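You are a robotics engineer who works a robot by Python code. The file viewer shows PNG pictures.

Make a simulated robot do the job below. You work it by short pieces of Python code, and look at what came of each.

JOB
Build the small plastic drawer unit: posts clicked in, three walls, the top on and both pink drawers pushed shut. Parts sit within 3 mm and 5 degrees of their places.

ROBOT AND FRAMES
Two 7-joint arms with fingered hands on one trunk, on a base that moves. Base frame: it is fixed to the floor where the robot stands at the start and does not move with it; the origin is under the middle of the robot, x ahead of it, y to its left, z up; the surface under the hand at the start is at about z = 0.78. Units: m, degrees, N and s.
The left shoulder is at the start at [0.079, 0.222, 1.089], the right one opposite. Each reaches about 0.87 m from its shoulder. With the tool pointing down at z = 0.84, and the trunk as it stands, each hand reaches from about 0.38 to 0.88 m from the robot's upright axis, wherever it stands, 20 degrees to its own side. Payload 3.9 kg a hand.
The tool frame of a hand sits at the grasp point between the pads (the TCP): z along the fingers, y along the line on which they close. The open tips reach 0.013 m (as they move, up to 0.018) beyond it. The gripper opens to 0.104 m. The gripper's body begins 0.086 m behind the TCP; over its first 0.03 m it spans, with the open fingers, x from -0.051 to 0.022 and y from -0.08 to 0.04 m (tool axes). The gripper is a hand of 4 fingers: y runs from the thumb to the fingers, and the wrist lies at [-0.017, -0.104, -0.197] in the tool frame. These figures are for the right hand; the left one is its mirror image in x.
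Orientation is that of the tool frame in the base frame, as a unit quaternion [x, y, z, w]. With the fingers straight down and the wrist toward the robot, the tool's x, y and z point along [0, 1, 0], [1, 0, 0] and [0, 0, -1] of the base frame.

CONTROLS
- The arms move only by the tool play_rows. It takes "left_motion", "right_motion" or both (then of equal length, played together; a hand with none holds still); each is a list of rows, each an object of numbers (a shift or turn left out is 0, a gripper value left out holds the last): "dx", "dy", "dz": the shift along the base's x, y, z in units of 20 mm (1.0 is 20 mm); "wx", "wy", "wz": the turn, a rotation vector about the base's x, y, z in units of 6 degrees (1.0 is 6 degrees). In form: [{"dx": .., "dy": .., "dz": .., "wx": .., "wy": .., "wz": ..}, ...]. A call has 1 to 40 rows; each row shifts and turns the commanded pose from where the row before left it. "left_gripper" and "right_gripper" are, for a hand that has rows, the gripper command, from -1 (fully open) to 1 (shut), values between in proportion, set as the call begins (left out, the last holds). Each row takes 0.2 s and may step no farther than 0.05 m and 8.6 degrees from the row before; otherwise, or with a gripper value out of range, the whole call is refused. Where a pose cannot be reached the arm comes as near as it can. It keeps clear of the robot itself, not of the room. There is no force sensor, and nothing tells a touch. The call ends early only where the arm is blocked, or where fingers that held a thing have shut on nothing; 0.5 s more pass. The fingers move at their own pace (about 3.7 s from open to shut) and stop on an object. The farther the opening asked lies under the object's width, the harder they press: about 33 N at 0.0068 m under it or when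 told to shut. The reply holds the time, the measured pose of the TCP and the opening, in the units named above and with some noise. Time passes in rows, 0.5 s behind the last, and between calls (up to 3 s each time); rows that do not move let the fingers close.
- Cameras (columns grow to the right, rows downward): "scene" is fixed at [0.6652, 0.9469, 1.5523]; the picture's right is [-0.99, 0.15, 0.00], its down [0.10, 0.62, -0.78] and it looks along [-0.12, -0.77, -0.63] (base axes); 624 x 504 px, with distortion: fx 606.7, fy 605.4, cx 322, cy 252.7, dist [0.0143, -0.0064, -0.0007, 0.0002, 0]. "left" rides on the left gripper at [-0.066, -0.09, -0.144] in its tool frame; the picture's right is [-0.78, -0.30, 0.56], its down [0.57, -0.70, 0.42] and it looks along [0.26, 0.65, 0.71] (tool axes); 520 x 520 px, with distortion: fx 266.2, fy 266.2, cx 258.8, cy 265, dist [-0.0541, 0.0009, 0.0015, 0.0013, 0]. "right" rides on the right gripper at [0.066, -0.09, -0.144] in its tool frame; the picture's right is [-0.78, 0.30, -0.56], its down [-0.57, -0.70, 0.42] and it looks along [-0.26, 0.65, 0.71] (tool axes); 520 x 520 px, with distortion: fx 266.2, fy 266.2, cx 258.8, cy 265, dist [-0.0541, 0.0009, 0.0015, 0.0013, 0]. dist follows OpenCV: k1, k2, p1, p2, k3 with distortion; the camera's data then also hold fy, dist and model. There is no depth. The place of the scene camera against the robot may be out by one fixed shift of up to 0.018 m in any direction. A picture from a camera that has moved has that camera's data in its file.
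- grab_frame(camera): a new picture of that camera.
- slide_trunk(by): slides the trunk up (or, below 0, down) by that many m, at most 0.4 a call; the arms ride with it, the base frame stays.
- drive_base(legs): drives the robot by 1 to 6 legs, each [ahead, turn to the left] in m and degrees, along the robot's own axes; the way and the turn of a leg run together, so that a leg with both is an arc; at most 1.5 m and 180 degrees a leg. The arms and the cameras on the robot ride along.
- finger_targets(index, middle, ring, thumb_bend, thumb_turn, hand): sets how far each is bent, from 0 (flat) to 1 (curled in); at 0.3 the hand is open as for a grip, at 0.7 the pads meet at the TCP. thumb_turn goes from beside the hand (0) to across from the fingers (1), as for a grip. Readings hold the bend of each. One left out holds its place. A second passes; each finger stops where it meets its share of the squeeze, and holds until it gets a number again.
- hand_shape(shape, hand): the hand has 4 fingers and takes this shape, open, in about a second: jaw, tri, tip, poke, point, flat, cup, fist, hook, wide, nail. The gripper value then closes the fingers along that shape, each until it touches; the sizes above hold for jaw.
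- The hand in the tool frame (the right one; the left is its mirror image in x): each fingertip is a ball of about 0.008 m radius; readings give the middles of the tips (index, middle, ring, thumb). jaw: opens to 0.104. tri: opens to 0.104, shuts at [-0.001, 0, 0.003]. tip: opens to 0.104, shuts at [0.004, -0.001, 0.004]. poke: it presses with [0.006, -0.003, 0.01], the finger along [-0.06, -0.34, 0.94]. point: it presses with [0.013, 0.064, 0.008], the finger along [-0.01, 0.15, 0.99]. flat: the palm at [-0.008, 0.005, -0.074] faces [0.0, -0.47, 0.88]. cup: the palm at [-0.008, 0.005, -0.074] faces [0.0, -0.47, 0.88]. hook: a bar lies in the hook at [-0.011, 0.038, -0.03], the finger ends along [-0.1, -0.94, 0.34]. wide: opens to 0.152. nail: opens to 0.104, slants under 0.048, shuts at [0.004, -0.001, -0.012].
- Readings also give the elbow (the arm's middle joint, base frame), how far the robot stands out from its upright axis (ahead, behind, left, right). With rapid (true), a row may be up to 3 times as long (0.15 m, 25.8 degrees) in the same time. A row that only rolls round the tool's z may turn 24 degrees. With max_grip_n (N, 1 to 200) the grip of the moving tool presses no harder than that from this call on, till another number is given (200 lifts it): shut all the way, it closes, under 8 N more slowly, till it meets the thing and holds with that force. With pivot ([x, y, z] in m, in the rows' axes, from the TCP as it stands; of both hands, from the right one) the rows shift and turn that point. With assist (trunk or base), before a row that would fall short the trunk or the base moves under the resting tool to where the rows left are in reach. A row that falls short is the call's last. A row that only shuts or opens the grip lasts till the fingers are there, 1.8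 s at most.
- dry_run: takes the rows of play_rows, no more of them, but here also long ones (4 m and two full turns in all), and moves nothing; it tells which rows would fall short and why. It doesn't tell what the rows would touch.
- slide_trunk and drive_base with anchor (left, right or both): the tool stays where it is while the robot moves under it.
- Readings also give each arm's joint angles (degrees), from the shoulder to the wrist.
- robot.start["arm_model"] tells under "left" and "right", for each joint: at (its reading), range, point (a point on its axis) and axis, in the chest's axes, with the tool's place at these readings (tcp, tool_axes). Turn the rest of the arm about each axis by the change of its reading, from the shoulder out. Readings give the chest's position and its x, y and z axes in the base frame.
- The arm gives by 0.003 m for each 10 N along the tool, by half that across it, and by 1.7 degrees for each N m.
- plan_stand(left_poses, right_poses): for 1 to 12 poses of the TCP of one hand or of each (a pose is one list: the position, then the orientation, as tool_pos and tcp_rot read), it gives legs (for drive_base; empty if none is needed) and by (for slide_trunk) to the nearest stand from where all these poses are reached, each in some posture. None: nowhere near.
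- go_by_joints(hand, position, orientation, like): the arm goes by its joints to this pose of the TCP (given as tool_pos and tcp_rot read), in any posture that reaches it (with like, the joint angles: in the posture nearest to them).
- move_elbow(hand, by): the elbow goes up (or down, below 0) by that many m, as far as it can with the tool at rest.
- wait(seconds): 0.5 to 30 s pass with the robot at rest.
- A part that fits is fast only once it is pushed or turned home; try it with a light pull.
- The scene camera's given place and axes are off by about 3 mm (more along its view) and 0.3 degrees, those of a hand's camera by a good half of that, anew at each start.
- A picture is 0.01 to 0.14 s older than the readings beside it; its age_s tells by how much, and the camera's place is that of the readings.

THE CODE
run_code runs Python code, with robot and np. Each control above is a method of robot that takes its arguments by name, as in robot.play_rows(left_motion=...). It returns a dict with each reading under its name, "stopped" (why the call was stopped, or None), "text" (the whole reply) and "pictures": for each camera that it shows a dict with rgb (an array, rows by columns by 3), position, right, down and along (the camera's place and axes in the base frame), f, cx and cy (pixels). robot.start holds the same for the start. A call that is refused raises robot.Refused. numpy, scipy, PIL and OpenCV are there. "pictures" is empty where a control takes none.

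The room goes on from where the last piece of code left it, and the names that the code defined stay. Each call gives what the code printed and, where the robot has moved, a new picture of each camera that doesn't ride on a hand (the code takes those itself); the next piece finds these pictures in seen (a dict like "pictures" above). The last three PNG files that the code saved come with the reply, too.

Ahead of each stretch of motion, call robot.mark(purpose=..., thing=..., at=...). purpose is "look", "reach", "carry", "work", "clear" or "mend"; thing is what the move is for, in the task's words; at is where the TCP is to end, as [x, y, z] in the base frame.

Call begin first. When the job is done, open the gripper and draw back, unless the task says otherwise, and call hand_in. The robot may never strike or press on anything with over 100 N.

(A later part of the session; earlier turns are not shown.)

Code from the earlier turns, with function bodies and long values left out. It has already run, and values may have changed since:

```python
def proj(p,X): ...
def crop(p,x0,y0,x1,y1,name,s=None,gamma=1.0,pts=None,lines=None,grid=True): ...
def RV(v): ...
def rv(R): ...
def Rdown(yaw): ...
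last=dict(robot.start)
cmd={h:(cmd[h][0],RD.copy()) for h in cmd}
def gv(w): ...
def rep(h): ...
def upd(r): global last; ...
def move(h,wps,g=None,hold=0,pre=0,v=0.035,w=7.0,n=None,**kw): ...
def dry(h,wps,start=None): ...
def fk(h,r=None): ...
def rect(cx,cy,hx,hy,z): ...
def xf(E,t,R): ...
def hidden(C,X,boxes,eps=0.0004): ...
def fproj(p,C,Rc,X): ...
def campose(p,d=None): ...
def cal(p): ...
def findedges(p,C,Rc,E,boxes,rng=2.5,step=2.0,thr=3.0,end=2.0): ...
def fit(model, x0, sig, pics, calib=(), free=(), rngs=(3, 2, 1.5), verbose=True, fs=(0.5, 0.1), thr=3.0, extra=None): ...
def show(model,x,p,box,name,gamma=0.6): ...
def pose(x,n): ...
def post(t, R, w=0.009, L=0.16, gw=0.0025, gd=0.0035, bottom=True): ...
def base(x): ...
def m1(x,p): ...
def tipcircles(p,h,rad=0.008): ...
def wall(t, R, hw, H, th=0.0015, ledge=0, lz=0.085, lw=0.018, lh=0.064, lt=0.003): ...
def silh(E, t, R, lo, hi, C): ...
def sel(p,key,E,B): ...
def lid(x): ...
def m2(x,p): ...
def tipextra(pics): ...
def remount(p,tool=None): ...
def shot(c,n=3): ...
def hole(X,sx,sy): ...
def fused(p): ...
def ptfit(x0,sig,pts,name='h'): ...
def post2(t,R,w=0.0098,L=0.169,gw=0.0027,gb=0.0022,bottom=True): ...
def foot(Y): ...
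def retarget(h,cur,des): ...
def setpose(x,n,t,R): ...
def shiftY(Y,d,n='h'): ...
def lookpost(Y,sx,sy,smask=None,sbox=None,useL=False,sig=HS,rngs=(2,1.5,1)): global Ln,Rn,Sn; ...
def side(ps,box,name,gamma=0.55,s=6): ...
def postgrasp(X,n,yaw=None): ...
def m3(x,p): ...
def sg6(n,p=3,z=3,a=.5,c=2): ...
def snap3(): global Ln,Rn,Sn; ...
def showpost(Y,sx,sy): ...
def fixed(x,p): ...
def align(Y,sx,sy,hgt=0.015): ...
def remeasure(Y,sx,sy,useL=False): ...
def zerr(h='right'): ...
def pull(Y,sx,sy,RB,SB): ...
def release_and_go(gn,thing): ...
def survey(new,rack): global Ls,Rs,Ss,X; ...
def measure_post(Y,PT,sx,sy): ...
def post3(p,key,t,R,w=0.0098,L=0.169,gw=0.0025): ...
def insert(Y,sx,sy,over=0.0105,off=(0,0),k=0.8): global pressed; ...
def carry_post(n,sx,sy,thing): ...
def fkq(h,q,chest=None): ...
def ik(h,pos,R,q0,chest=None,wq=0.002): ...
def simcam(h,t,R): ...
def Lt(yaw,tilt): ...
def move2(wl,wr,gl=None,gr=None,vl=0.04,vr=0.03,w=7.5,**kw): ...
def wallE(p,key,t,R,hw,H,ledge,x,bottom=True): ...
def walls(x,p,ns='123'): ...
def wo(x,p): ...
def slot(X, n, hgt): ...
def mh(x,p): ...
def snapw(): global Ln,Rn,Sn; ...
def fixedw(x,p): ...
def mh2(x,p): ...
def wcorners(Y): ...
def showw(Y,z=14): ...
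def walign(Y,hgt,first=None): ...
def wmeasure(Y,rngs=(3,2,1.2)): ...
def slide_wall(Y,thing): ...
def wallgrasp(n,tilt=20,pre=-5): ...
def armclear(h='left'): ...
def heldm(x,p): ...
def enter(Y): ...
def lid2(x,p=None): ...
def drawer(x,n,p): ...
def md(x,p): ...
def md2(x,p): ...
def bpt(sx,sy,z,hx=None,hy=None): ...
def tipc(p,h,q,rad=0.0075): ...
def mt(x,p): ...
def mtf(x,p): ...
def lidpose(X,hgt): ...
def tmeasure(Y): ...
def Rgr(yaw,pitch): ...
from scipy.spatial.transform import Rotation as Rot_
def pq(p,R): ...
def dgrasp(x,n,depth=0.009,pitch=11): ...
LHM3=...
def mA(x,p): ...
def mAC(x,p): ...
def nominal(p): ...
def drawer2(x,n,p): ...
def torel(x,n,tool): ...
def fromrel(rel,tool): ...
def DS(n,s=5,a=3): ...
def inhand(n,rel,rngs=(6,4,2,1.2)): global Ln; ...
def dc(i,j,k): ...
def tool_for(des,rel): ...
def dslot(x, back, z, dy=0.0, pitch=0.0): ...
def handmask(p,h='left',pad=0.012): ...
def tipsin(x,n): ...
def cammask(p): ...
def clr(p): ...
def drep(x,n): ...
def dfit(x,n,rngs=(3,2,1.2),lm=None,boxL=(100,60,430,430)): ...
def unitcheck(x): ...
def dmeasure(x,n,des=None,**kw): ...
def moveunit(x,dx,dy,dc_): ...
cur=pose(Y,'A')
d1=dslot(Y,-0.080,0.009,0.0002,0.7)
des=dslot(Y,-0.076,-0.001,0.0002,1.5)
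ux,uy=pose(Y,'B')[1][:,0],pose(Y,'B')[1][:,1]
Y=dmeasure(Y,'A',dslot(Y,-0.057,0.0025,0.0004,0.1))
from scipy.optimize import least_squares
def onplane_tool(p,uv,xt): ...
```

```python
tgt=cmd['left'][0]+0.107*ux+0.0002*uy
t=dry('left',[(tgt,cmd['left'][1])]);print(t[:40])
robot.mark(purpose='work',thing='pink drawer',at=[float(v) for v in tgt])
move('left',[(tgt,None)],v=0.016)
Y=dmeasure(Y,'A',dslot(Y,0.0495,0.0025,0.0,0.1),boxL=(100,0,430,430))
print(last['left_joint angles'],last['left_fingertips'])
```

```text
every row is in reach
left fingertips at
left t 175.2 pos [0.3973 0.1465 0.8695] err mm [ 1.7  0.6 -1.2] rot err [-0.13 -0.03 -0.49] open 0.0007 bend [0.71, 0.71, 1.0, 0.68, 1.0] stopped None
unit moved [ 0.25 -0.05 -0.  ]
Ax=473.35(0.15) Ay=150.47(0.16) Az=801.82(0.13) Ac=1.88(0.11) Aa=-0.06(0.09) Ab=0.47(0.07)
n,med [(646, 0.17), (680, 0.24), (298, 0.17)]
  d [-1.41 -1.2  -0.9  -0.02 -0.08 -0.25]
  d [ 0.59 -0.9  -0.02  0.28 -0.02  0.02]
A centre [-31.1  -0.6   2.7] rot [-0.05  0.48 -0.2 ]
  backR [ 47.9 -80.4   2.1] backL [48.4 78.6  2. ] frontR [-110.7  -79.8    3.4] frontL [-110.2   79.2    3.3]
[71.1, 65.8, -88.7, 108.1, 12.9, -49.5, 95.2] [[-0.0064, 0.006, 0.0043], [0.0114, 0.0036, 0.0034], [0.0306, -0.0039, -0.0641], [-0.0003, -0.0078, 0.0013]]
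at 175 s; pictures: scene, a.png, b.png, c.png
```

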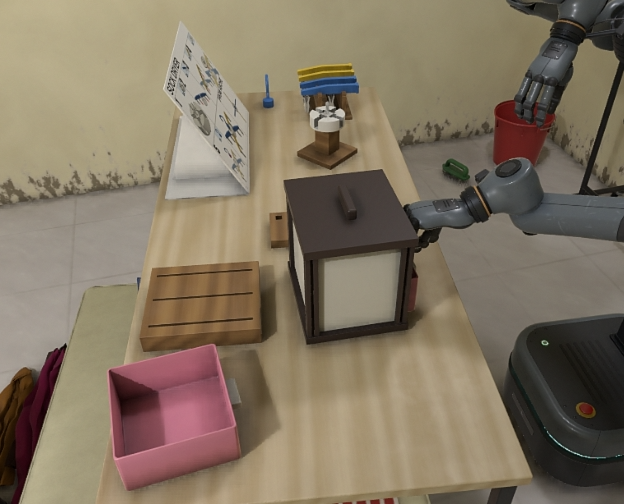

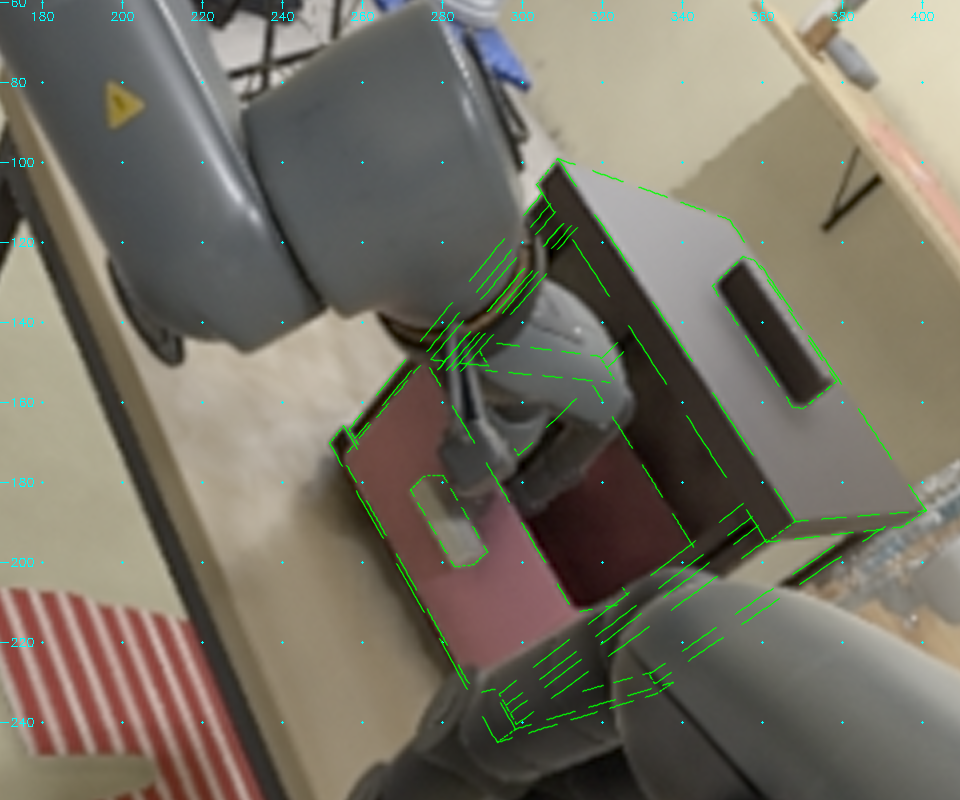

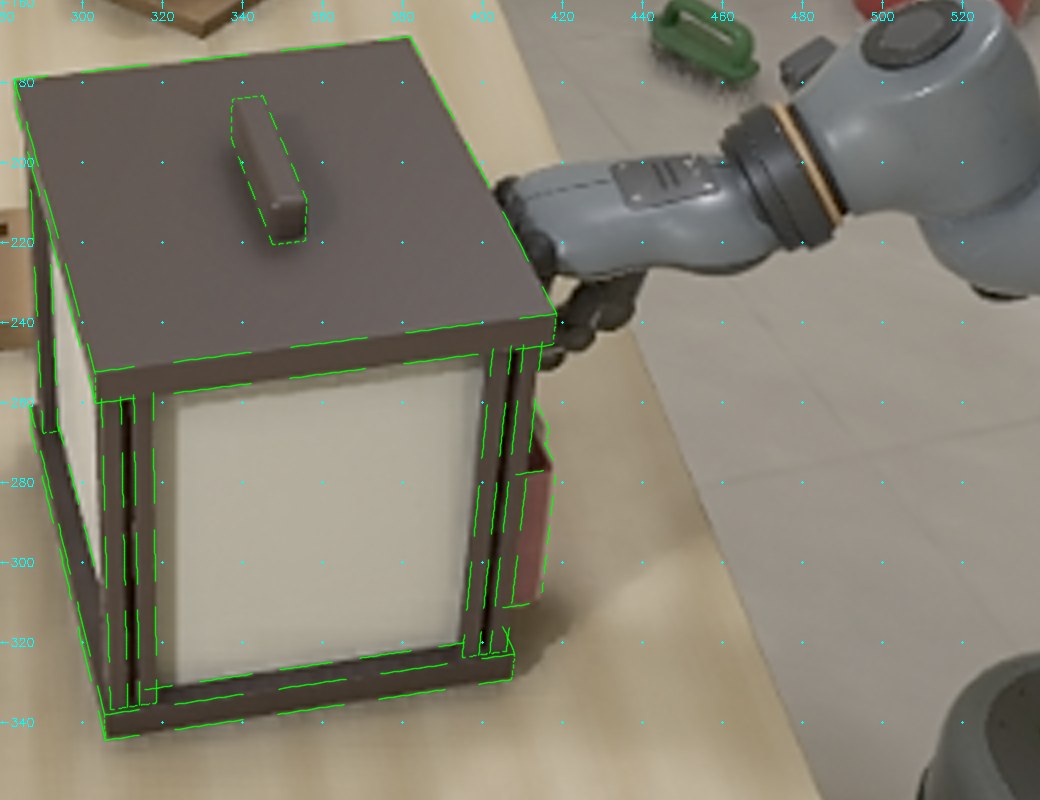

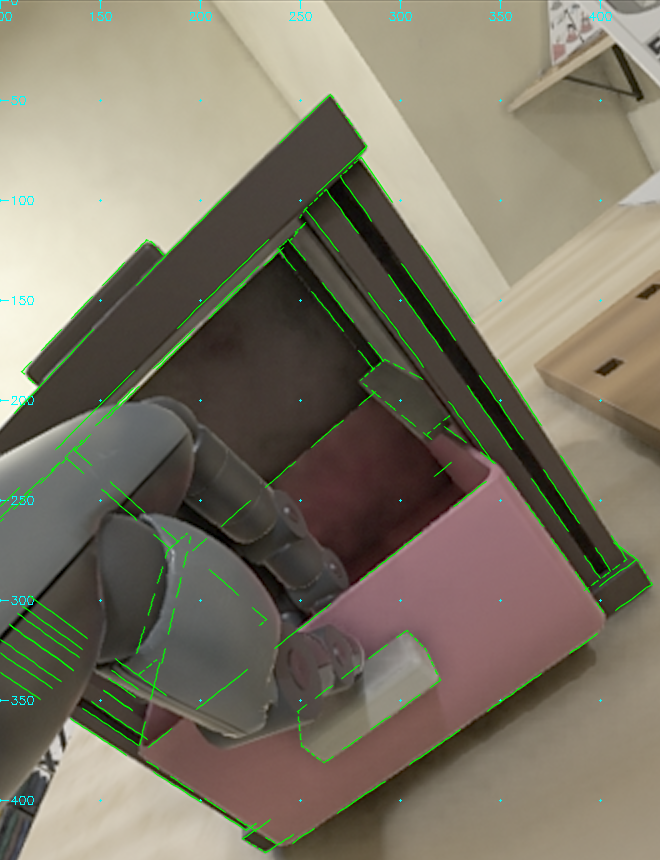

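```python
tB,RB=pose(Y,'B')
th0=cmd['left'][0]+cmd['left'][1]@np.array(last['left_fingertips'][3]);print('thumb (cmd) in unit',RB.T@(th0-tB))
# where the thumb is by the camera fit
Cq,Rq=campose(Ln);Cn,Rnn=campose(nominal(Ln));tp,tR=Ln['tool'];thv=Cq+Rq.T@Rnn@(tp+tR@np.array(last['left_fingertips'][3])-Cn);print('thumb (vision)',RB.T@(thv-tB))
TH=np.array([0.0003,-0.0172,0.0028]);Rp=Rgr(0,50)
def thumbat(x,y,z,R=Rp): return tB+RB@np.array([x,y,z])-R@TH,R
w0=(cmd['left'][0]+[0,0,0.002],cmd['left'][1])
wps=[w0,thumbat(-0.122,-0.001,0.069,Rgr(-2,33)),thumbat(-0.121,0,0.070),thumbat(-0.105,0,0.070)]
for w in wps: print(np.round(w[0],4),'MCP',np.round(RB.T@(w[0]+w[1]@[0.011,0.041,-0.083]-tB)*1000))
t=dry('left',wps+[thumbat(-0.088,0,0.070)]);print(t)
if t.startswith('every'):
    robot.mark(purpose='work',thing='pink drawer',at=[float(v) for v in thumbat(-0.092,0,0.070)[0]])
    move('left',wps,g=gv(0.016),pre=1,v=[0.002,0.008,0.008,0.007],w=6)
    print(last['left_fingertips'],last['left_joint angles'])
    Y=dmeasure(Y,'A',dslot(Y,0.061,0.0022,-0.0006,0.0),boxL=(60,60,480,520))
```

```text
thumb (cmd) in unit [-0.1156 -0.002   0.0673]
thumb (vision) [-0.113  -0.0016  0.0655]
[0.3956 0.1459 0.8727] MCP [-104.    6.  166.]
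[0.3954 0.146  0.8798] MCP [-119.   10.  173.]
[0.3924 0.1475 0.8841] MCP [-149.   12.  170.]
[0.4084 0.1481 0.8841] MCP [-133.   12.  170.]
every row is in reach
left fingertips at the last pose, as now bent (base frame): [[0.435, 0.141, 0.886], [0.433, 0.16, 0.885], [0.376, 0.179, 0.922], [0.423, 0.149, 0.877]]
left t 178.7 pos [0.4096 0.1477 0.8842] err mm [ 1.2 -0.4  0.1] rot err [-0.41 -0.2  -0.28] open 0.0151 bend [0.64, 0.64, 0.95, 0.64, 1.0] stopped None
[[-0.0081, 0.0145, 0.004], [0.0114, 0.0162, 0.0039], [0.0305, -0.0067, -0.0541], [0.0003, -0.017, 0.0035]] [59.4, 61.8, -86.3, 101.4, -30.1, -58.0, 121.0]
unit moved [ 0.26 -0.06 -0.01]
Ax=487.34(0.13) Ay=150.99(0.14) Az=800.49(0.10) Ac=2.02(0.10) Aa=-0.06(0.07) Ab=0.09(0.08)
n,med [(637, 0.17), (668, 0.23), (309, 0.13)]
  d [-1.87 -2.43 -0.59  0.12 -0.06 -0.12]
  d [ 0.44 -1.06  0.72  0.3  -0.03  0.04]
A centre [-17.1  -0.6   1.4] rot [-0.06  0.09 -0.06]
  backR [ 62.1 -80.1   1.3] backL [62.3 78.8  1.2] frontR [-96.5 -80.    1.6] frontL [-96.3  79.    1.4]
at 179 s; pictures: scene, a.png, b.png, c.png
```

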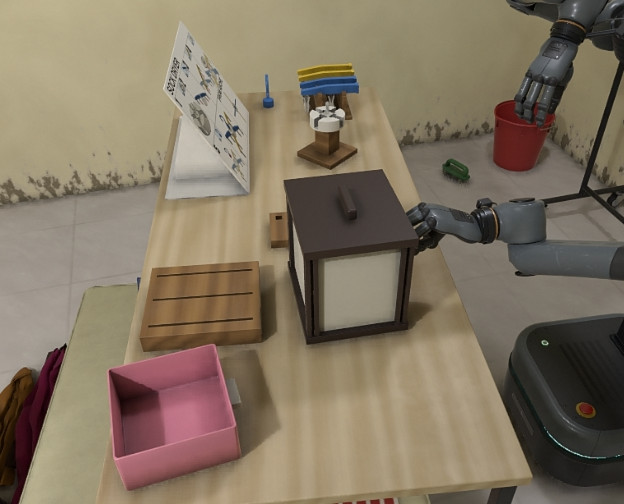

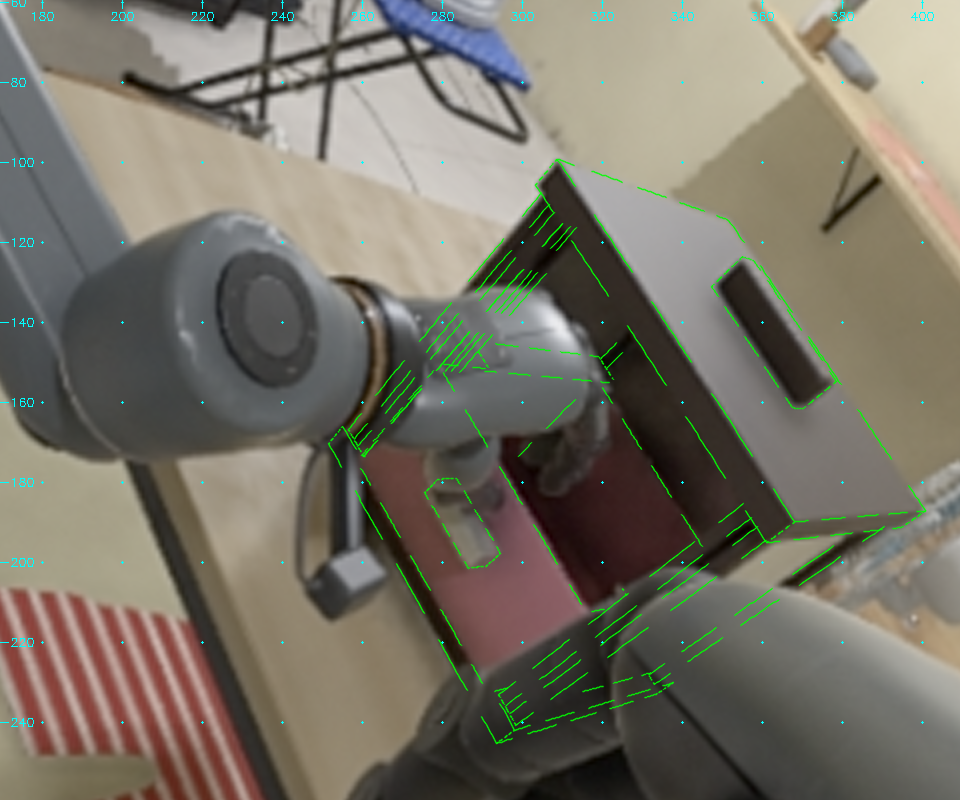

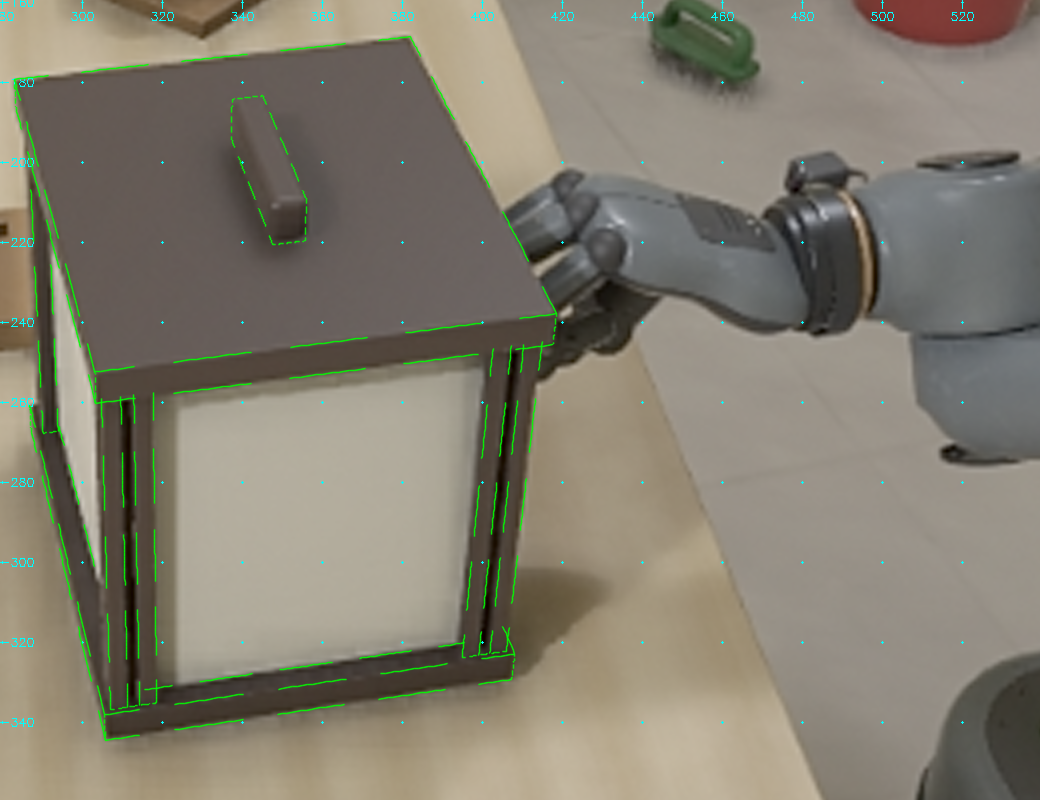

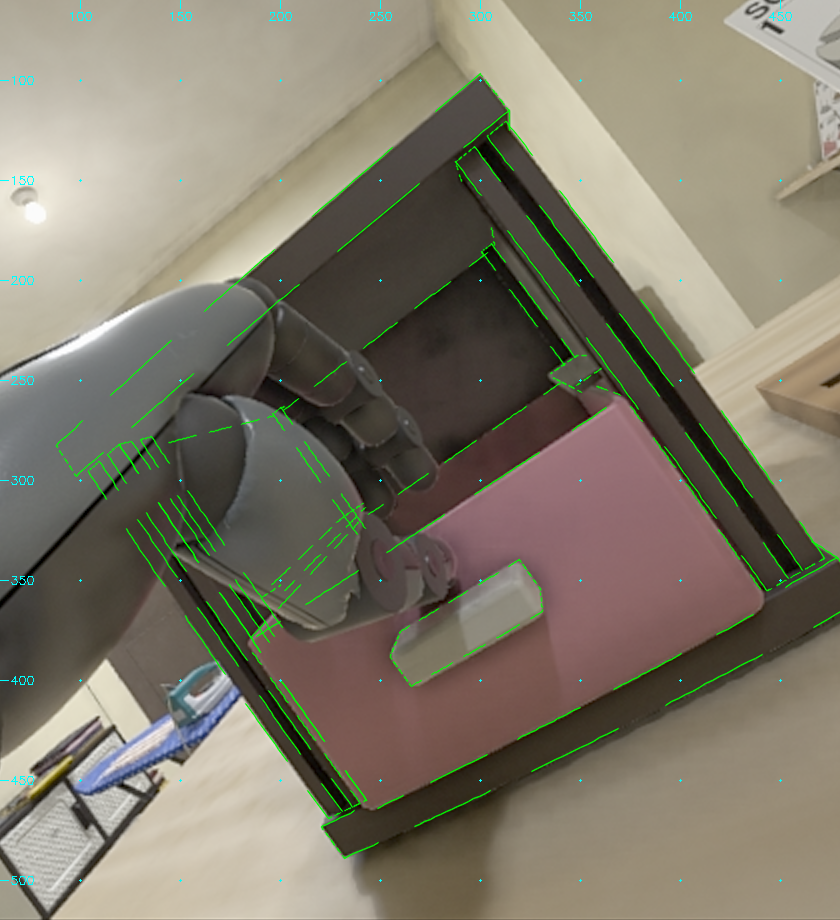

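```python
move('left',[thumbat(-0.0912,0.0003,0.070)],v=0.005)
print(last['left_fingertips'])
Y=dmeasure(Y,'A',dslot(Y,0.074,0.0014,-0.0005,0.0),boxL=(60,60,480,520),rngs=(4,3,2,1.2))
crop(Ln,190,200,520,520,'b',gamma=0.55)
```

```text
left t 180.0 pos [0.4221 0.1486 0.8845] err mm [-0.1 -0.3  0.4] rot err [-0.34 -0.05 -0.43] open 0.0152 bend [0.64, 0.64, 0.95, 0.64, 1.0] stopped None
[[-0.0081, 0.0145, 0.004], [0.0114, 0.0162, 0.0039], [0.0305, -0.0067, -0.0541], [0.0004, -0.0179, 0.0035]]
unit moved [ 0.47 -0.05  0.1 ]
Ax=497.46(0.14) Ay=151.20(0.15) Az=800.76(0.12) Ac=1.82(0.10) Aa=-0.08(0.07) Ab=0.03(0.09)
n,med [(718, 0.2), (661, 0.25), (272, 0.13)]
  d [-0.23 -1.11  0.01  0.09 -0.04 -0.18]
  d [ 0.84 -0.95  1.37  0.31 -0.01  0.02]
A centre [-7.  -0.7  1.7] rot [-0.08  0.03 -0.26]
  backR [ 71.9 -80.6   1.7] backL [72.7 78.4  1.5] frontR [-86.7 -79.9   1.8] frontL [-86.   79.1   1.6]
at 180 s; pictures: scene, a.png, c.png, b.png
```

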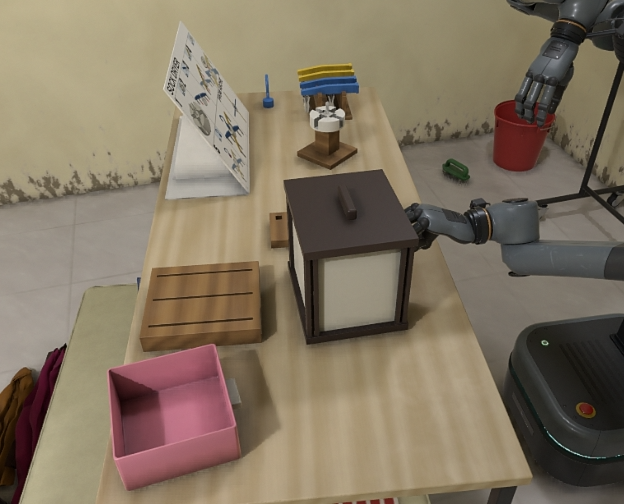

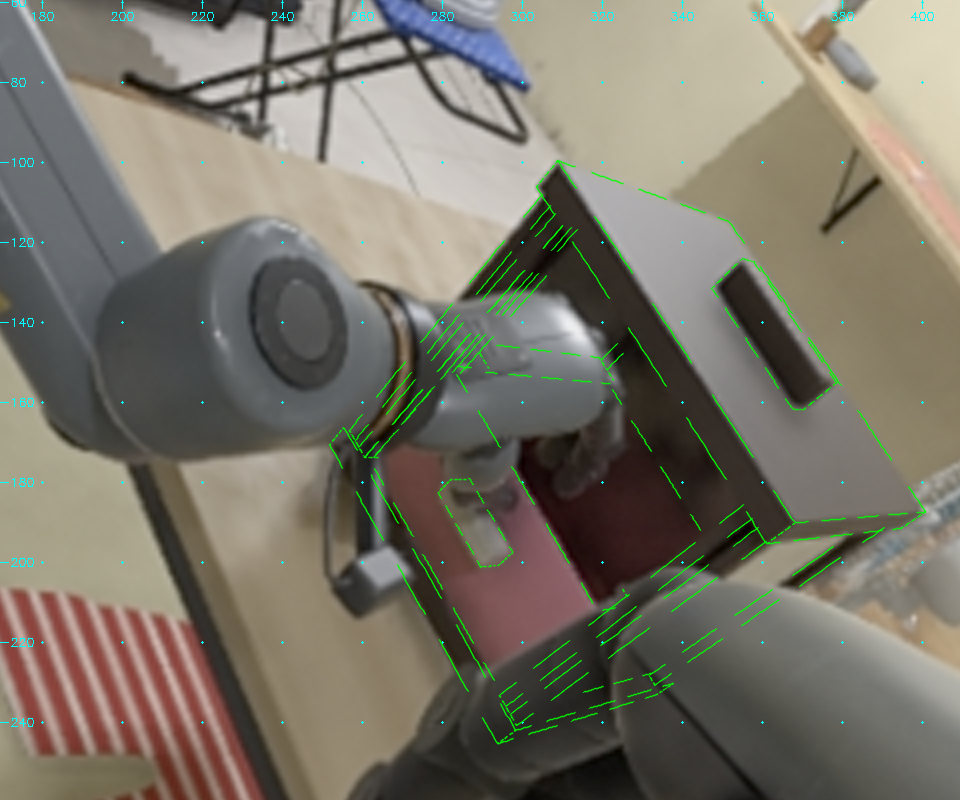

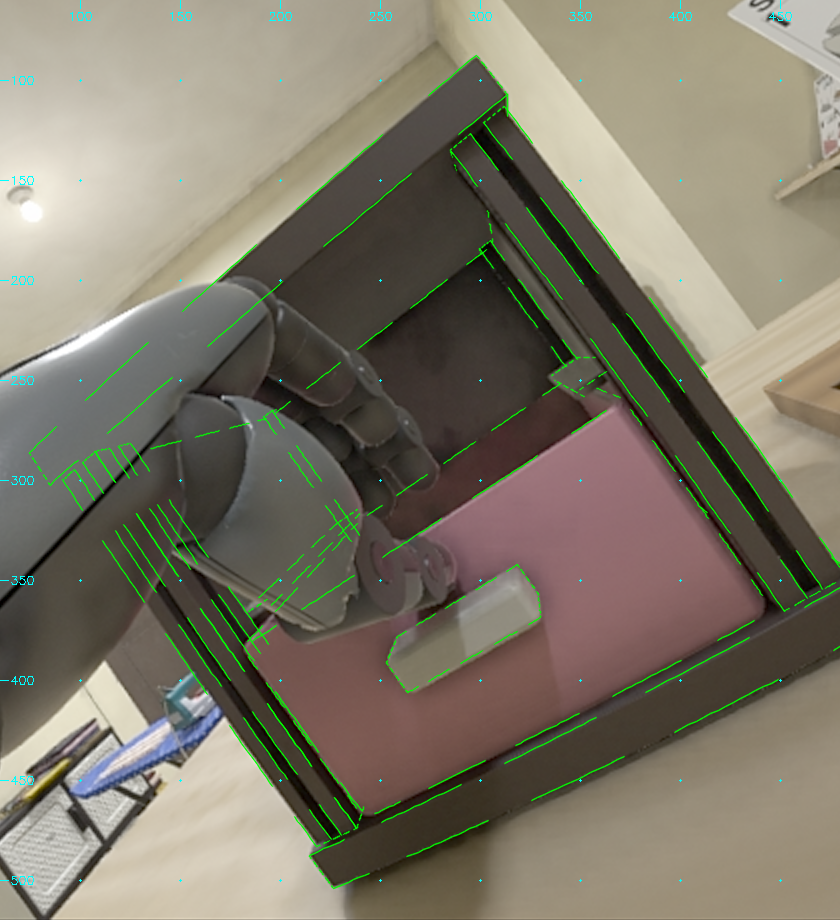

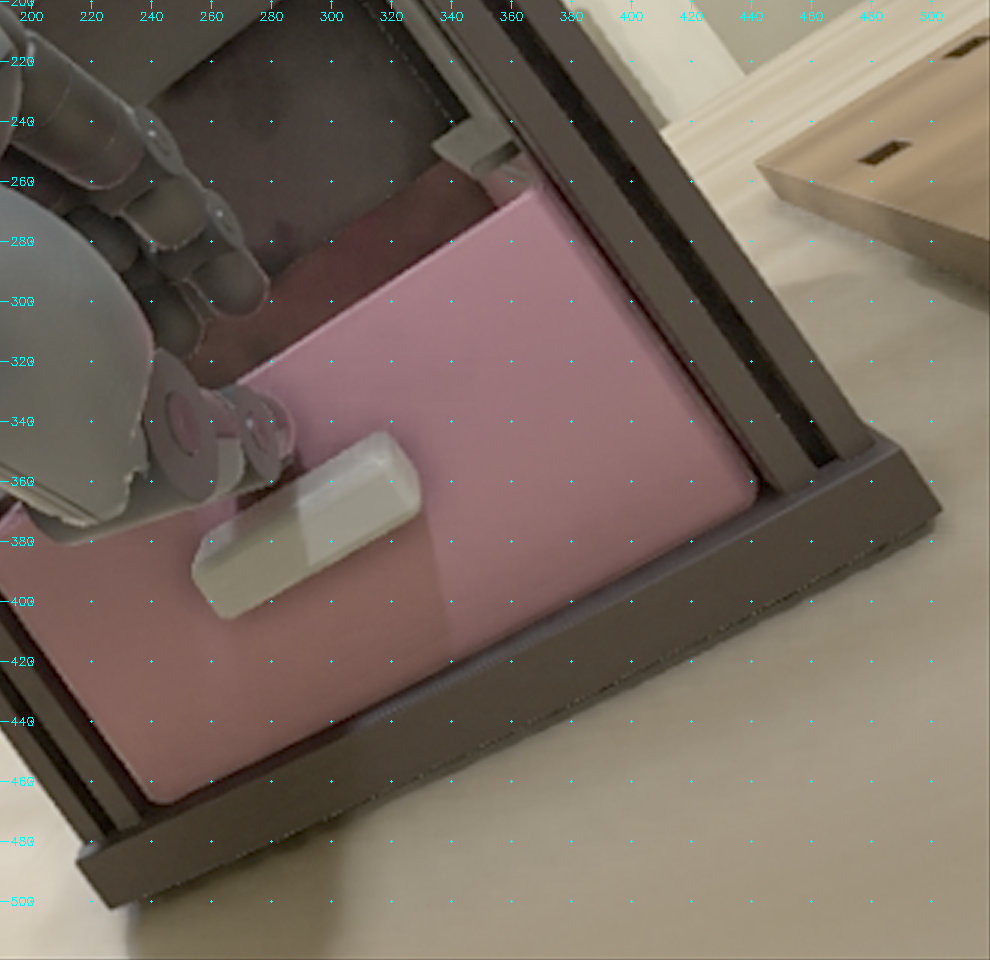

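```python
move('left',[thumbat(-0.0888,0.0003,0.070)],n=1)
print(last['left_fingertips'])
Y=dmeasure(Y,'A',dslot(Y,0.074,0.0014,-0.0005,0.0),boxL=(60,60,480,520),rngs=(4,3,2,1.2))
print([round(Y[k],2) for k in('Bx','By','Bc')])
crop(Ln,270,160,400,300,'b',gamma=0.4)
```

```text
left t 180.7 pos [0.4232 0.1473 0.8843] err mm [-1.4 -1.7  0.2] rot err [-0.23  0.13 -0.28] open 0.0157 bend [0.64, 0.64, 0.95, 0.64, 1.0] stopped None
[[-0.0081, 0.0145, 0.004], [0.0114, 0.0162, 0.0039], [0.0305, -0.0067, -0.0541], [0.001, -0.0188, 0.0026]]
unit moved [ 2.28 -0.07  0.15]
Ax=499.80(0.14) Ay=151.14(0.15) Az=800.72(0.14) Ac=2.00(0.10) Aa=-0.04(0.07) Ab=0.10(0.11)
n,med [(727, 0.2), (675, 0.23), (266, 0.13)]
  d [-0.58 -1.32  0.94  0.14  0.05 -0.12]
  d [ 0.99 -0.45  1.53  0.27  0.07  0.06]
A centre [-6.9 -0.7  1.6] rot [-0.04  0.1  -0.23]
  backR [ 72.  -80.5   1.5] backL [72.7 78.5  1.4] frontR [-86.6 -79.9   1.8] frontL [-85.9  79.1   1.7]
[np.float64(506.72), np.float64(152.11), np.float64(2.23)]
at 181 s; pictures: scene, a.png, c.png, b.png
```

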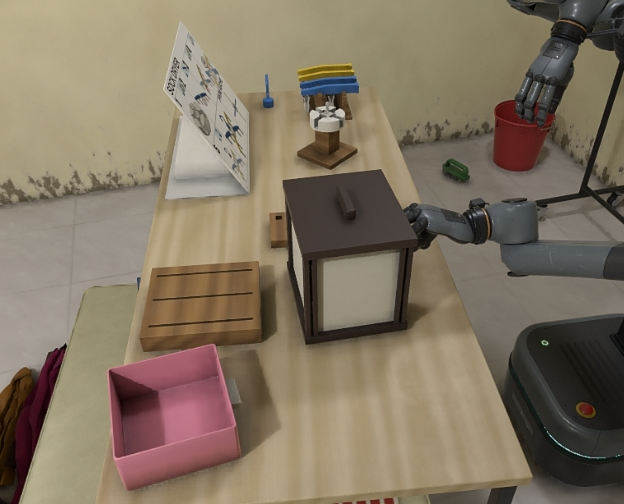

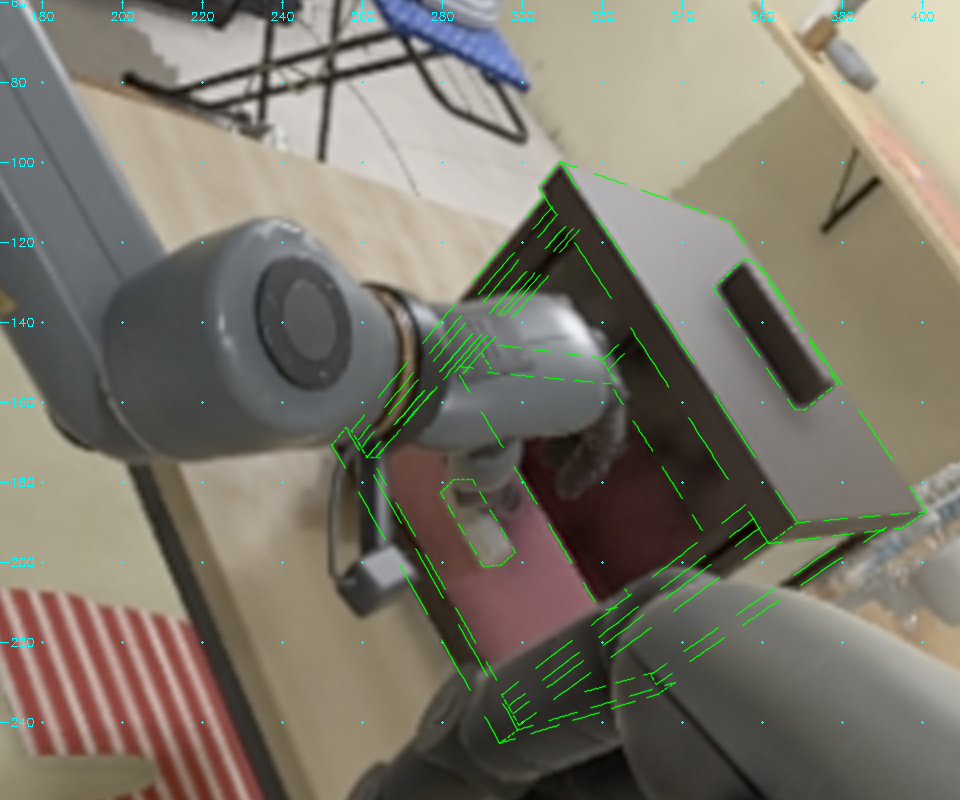

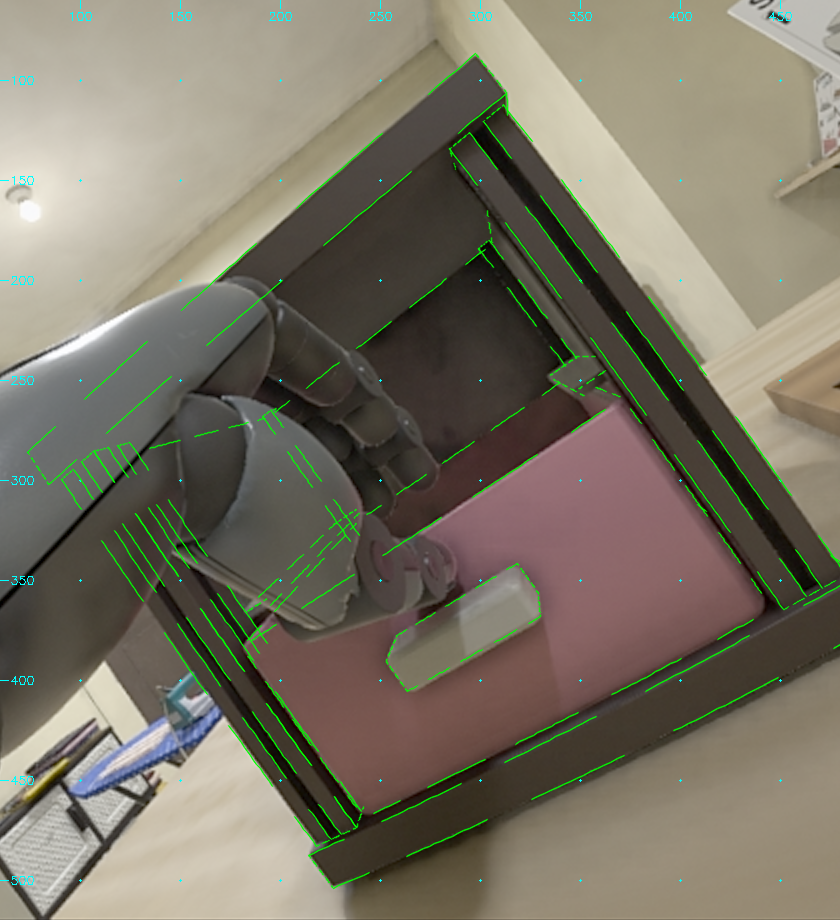

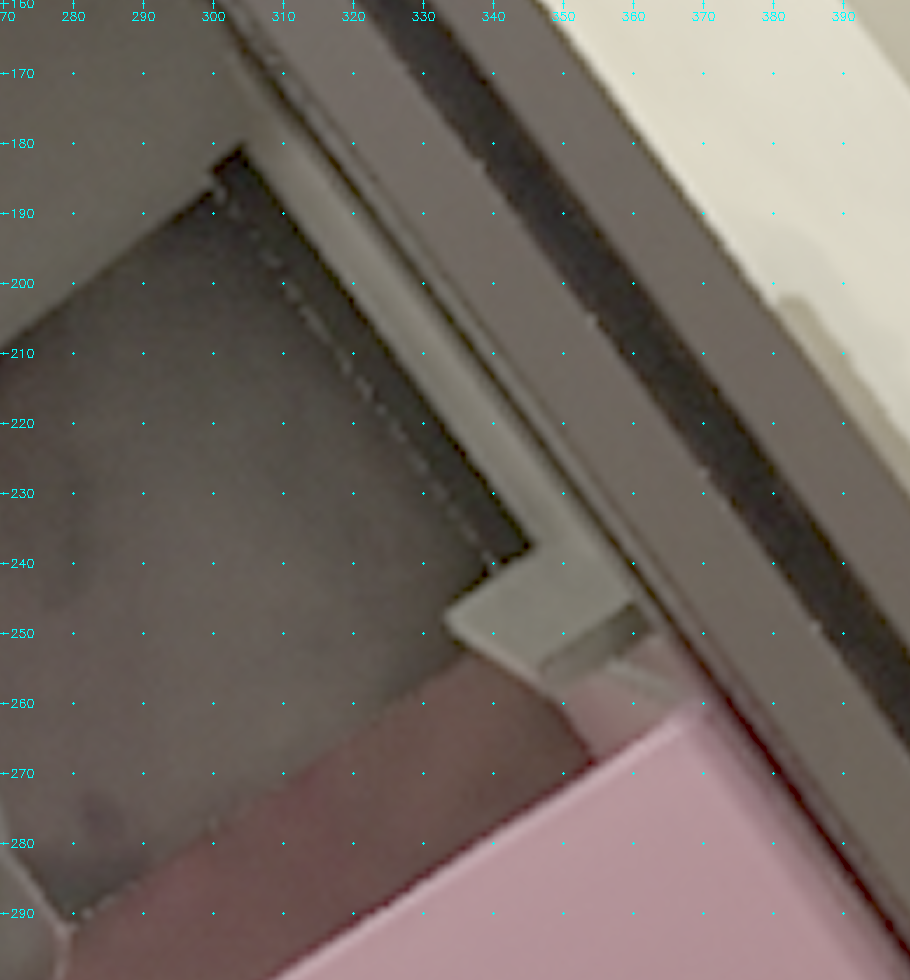

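```python
Aslot=torel(Y,'A',pose(Y,'B'));Ylow=dict(Y)
gp,_=dgrasp(Y,'C');gR=Rgr(4,11);print(gp)
F=np.array([0.24,0,0]);pre=np.array([gp[0],gp[1]+0.003,0.925])-F
wps=[([0.385,0.148,0.886],Rp),([0.358,0.175,0.895],Rgr(0,44)),([0.358,0.30,0.92],Rgr(1,26)),([0.40,0.378,0.93],Rgr(3,15)),(pre,gR)]
t=dry('left',wps+[(gp-F,gR),(gp-F+[-0.01,0.03,0.05],Rgr(-3,22))]);print(t[:300])
if t.startswith('every'):
    robot.mark(purpose='reach',thing='second pink drawer',at=[float(v) for v in gp])
    r=move('left',wps,v=[0.025,0.035,0.04,0.04,0.04])
    print(last['left_joint angles'],last['left_elbow'])
    J=fkq('left',last['left_joint angles'])[2];print(np.round(J,3))
    snapw();Sn['mask']=handmask(Sn);unitcheck(Y)
```

```text
[0.7241 0.3781 0.848 ]
every row is in reach
left fingertips at the last pose, as now bent (base frame): [[0.492, 0.399, 0.9], [0.494, 0.418, 0.9], [0.452, 0.44, 0.945], [0.461, 0.409, 0.888]]
left t 183.9 pos [0.487  0.3804 0.9242] err mm [ 2.9 -0.7 -0.8] rot err [-0.49 -0.22 -0.55] open 0.0148 bend [0.64, 0.64, 0.95, 0.64, 1.0] stopped None
[86.3, 70.7, -96.7, 76.6, 73.9, -32.2, 44.6] [-0.002, 0.4261, 1.1512]
[[-0.217  0.154  1.086]
 [-0.196  0.218  1.105]
 [-0.145  0.285  1.122]
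 [-0.001  0.428  1.153]
 [ 0.109  0.419  1.131]
 [ 0.345  0.391  1.098]
 [ 0.386  0.393  1.061]]
unit moved [-0.05  0.14 -0.01]
at 184 s; pictures: scene
```

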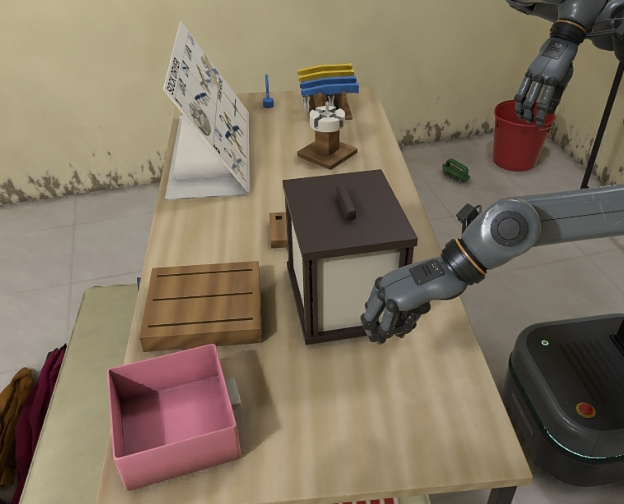

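```python
def drive(dx):
    b={h:np.array(last[h+'_tool_pos']) for h in('left','right')};c0=np.array(last['chest position']);a0=np.array(last['chest axes']).T
    r=robot.drive_base(legs=[[dx,0]]);upd(r);c1=np.array(last['chest position']);a1=np.array(last['chest axes']).T
    yaw=rv(a1@a0.T)[2];print('stopped',r['stopped'],'t',last['time'],'chest',c1,'dyaw',yaw,last['robot x, y, heading'])
    s=np.mean([np.array(last[h+'_tool_pos'])-b[h] for h in b]+[c1-c0],0);s[2]=0
    for h in b: cmd[h]=(cmd[h][0]+s,cmd[h][1]);rep(h)
    return r
drive(0.24)
snapw();Ln['mask']=LHM3;Sn['mask']=handmask(Sn)
def mC(x,p): return drawer2(x,'C',p)
Zr=fit(mC,dict(Y,Cz=782.5),dict(Cx=5,Cy=5,Cz=5,Cc=2),[nominal(Ln)],rngs=(6,4,2,1.2))
show(mC,Zr,nominal(Ln),(190,150,470,450),'c',0.9)
print(fk('left')[0],cmd['left'][0])
unitcheck(Y);
```

```text
stopped None t 185.8 chest [-0.0466 -0.0008  1.086 ] dyaw -0.26928135847007456 [-0.049, 0.0036, -0.4]
left t 185.8 pos [0.7289 0.3766 0.9259] err mm [ 4.2 -1.6  0.9] rot err [-0.39 -0.3  -0.7 ] open 0.0148 bend [0.64, 0.64, 0.95, 0.64, 1.0] stopped None
right t 185.8 pos [ 0.3013 -0.0727  1.0068] err mm [0.4 0.2 1.8] rot err [ 0.16 -0.2  -0.46] open 0.0458 bend [0.52, 0.52, 0.53, 0.53, 1.0] stopped None
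Cx=803.44(0.11) Cy=389.96(0.09) Cc=8.98(0.07) Cz=782.63(0.23)
n,med [(230, 0.2)]
[0.7287 0.3757 0.9274] [0.7247 0.3782 0.925 ]
unit moved [-0.05 -0.12  0.06]
at 186 s; pictures: scene, c.png
```

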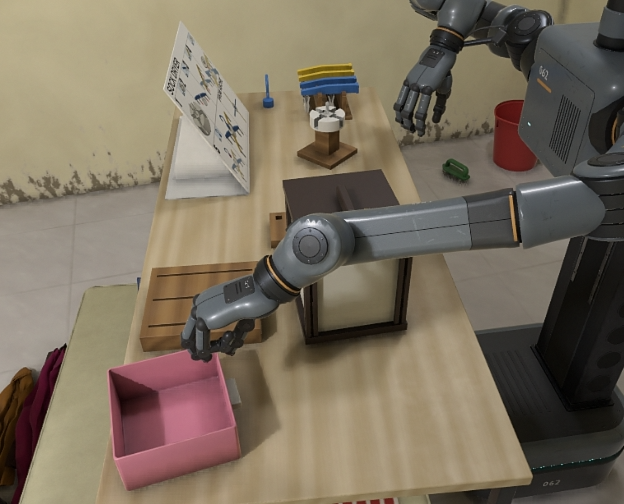

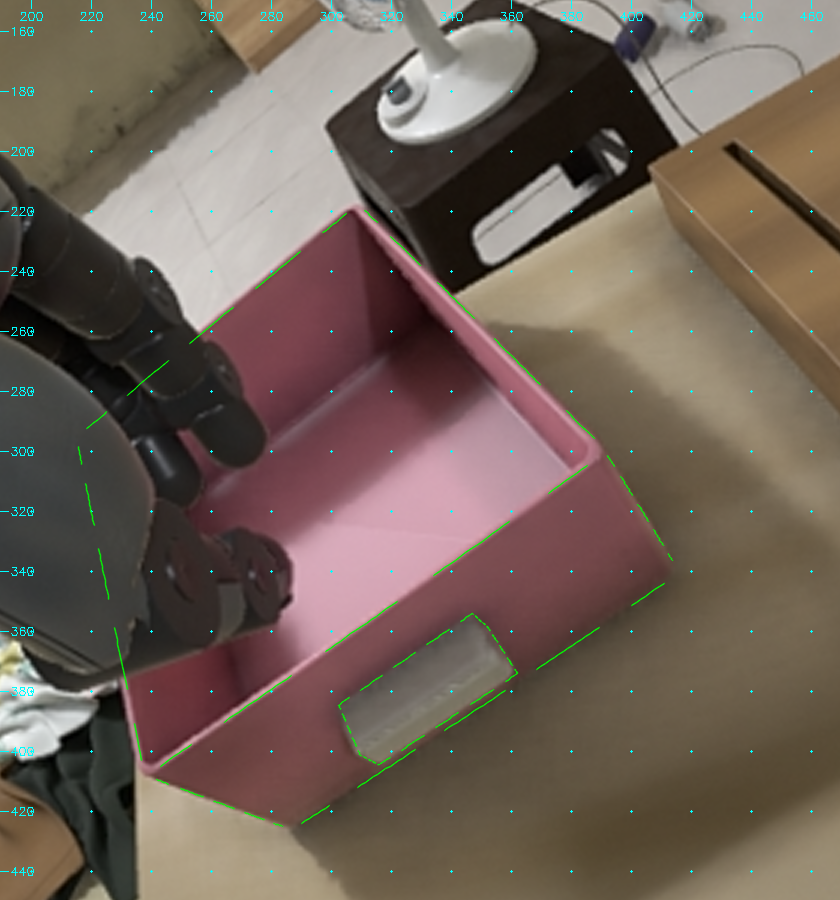

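```python
def resync(h):
    t,R=fk(h);t2=np.array(last[h+'_tool_pos']);R2=Rot_.from_quat(last[h+'_tcp_rot']).as_matrix()
    cmd[h]=((t+t2)/2,RV(rv(R2@R.T)/2)@R)
resync('left')
gp,_=dgrasp(Zr,'C');gp=gp+(cmd['left'][0]-fk('left')[0])+[0.0008,0,-0.0003];gR=Rgr(4,11);print(gp)
t=dry('left',[(gp,gR)]);print(t[:40])
if t.startswith('every'):
    move('left',[(gp+[0,0,0.025],gR),(gp,gR)],v=[0.025,0.014],g=gv(0.026))
    snapw();Ln['mask']=LHM3
    Zr=fit(mC,Zr,dict(Cx=5,Cy=5,Cz=5,Cc=2),[nominal(Ln)],rngs=(6,4,2,1.2));tipsin(Zr,'C')
    show(mC,Zr,nominal(Ln),(130,100,450,440),'c',0.9)
    t,R=pose(Zr,'C');l=R.T@(Ln['tool'][0]-t);print(l)
    if abs(l[0]+0.077)<0.004 and abs(l[2]-0.067)<0.0022 and abs(l[1])<0.004:
        move('left',[],g=1,hold=1)
        REL,Zr=inhand('C',torel(Zr,'C',Ln['tool']));tipsin(Zr,'C')
    Sn['mask']=handmask(Sn);unitcheck(Y)
```

```text
[0.7273 0.3782 0.8492]
every row is in reach
left fingertips at
left t 187.5 pos [0.7284 0.3789 0.8481] err mm [ 1.1  0.7 -1.1] rot err [-0.29  0.03 -0.2 ] open 0.0245 bend [0.6, 0.6, 0.95, 0.6, 1.0] stopped None
Cx=803.06(0.08) Cy=391.39(0.07) Cc=9.01(0.06) Cz=781.45(0.11)
n,med [(199, 0.13)]
tips in drawer [[-58.3, -11.3, 65.0], [-56.2, 8.5, 66.0], [-96.6, 0.8, 58.9]]
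[-0.077  -0.0007  0.0654]
left t 189.2 pos [0.7273 0.3781 0.8473] err mm [ 0.  -0.1 -1.9] rot err [-0.37  0.27 -0.21] open 0.0017 bend [0.71, 0.71, 0.99, 0.68, 1.0] stopped None
Cx=796.92(0.23) Cy=385.02(0.25) Cc=4.86(0.15) Cz=784.00(0.20) Ca=0.04(0.16) Cb=1.64(0.12)
n,med [(99, 0.19)]
rel [ 2.9 57.8 73.4] [ 0.51 12.31  1.06]
tips in drawer [[-67.1, -7.9, 56.4], [-64.6, 9.0, 58.9], [-79.1, 0.9, 57.2]]
unit moved [-0.12  0.15  0.09]
at 189 s; pictures: scene, c.png
```

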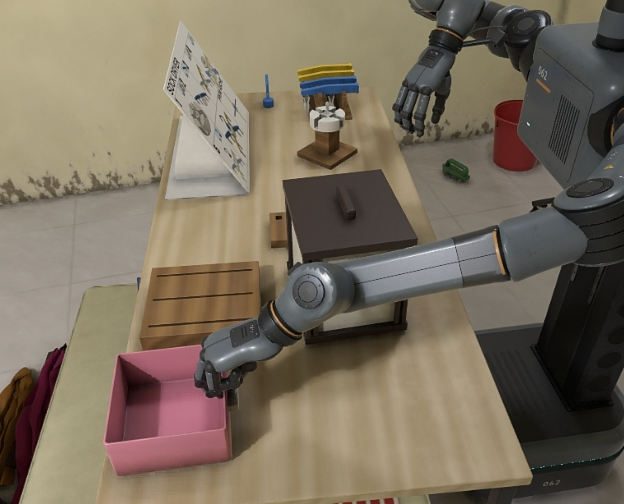

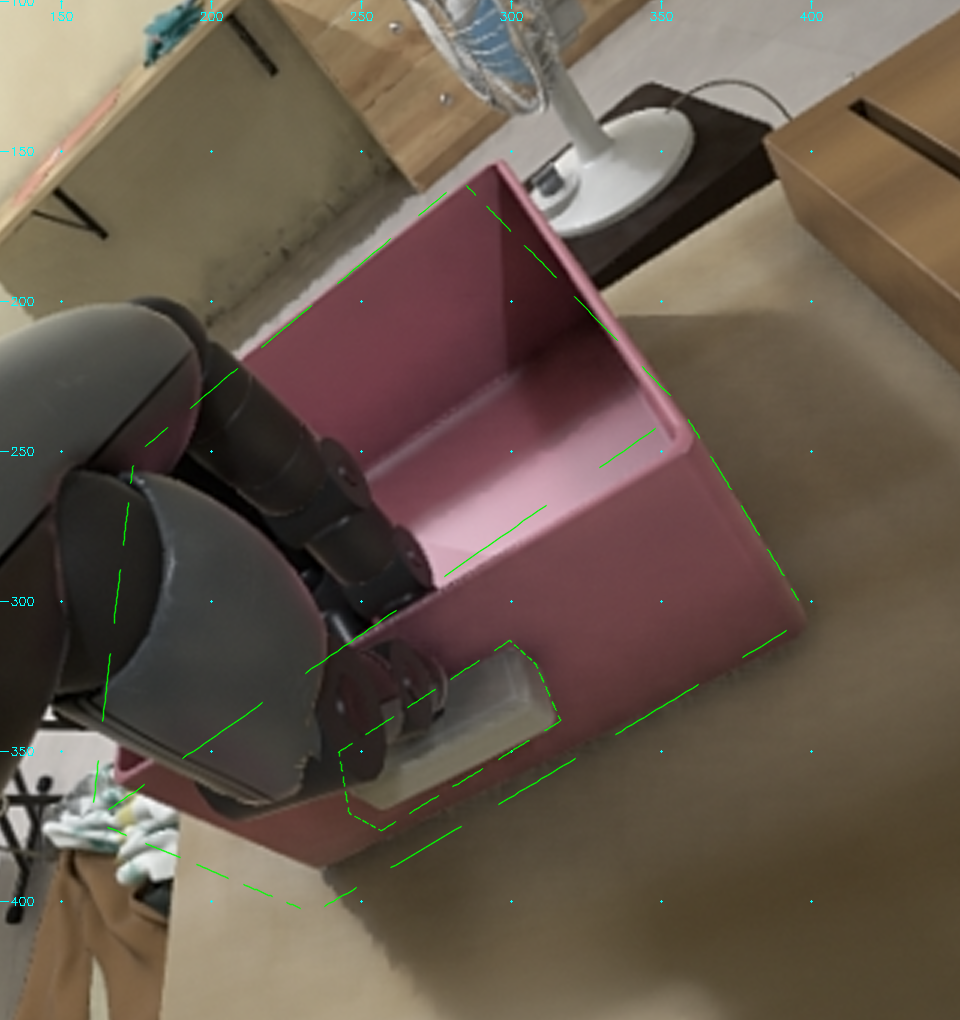

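```python
q=nominal(Ln);clr(q)
x=ptfit(Zr,DS('C',20,15),[(q,dc(1,-1,1),(296,152.5)),(q,dc(-1,-1,1),(361.5,247)),(q,dc(-1,-1,0),(399,307)),(q,dc(-1,1,0),(236,390)),(q,dc(-1,1,1),(166.5,360))],name='C')
Zr=fit(mC,x,DS('C'),[q],rngs=(3,2,1.2));show(mC,Zr,q,(130,100,450,440),'c',0.9)
REL=torel(Zr,'C',Ln['tool']);print('rel',np.round(REL[0]*1000,1),np.round(rv(Rdown(0)@REL[1]),2));tipsin(Zr,'C')
print(last['left_fingertips'],last['left_joint angles'],last['left_elbow'])
t,R=pose(Zr,'C');print([np.round(t+R@dc(i,j,0),4) for i in(-1,1) for j in(-1,1)])
clr(Sn);show(mC,Zr,Sn,(80,310,290,495),'b',0.8)
crop(Ln,215,260,325,375,'a',gamma=0.5)
```

```text
{'Cx': np.float64(806.06), 'Cy': np.float64(379.2), 'Cz': np.float64(779.73), 'Ca': np.float64(0.26), 'Cb': np.float64(0.08), 'Cc': np.float64(-0.66)} [-0.2  0.  -0.1 -0.6  0.3  1.7 -2.4 -0.9  1.   0.5]
Cx=803.31(0.31) Cy=377.49(0.19) Cc=-0.99(0.09) Cz=780.91(0.23) Ca=-0.29(0.15) Cb=0.33(0.09)
n,med [(159, 0.17)]
rel [-5.  63.  77.5] [-0.48 11.02 -4.74]
tips in drawer [[-71.1, -7.6, 60.9], [-70.3, 9.4, 63.4], [-84.0, -0.0, 62.1]]
[[-0.0067, 0.0044, 0.0041], [0.0102, 0.0071, 0.002], [0.0304, -0.0067, -0.0608], [0.0019, -0.0073, 0.0006]] [77.9, 67.2, -96.8, 74.2, 63.3, -26.3, 53.6] [0.2519, 0.4218, 1.1165]
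[array([0.7226, 0.2994, 0.7818]), array([0.7254, 0.4583, 0.781 ]), array([0.8812, 0.2966, 0.7809]), array([0.884 , 0.4556, 0.7801])]
at 189 s; pictures: c.png, b.png, a.png
```

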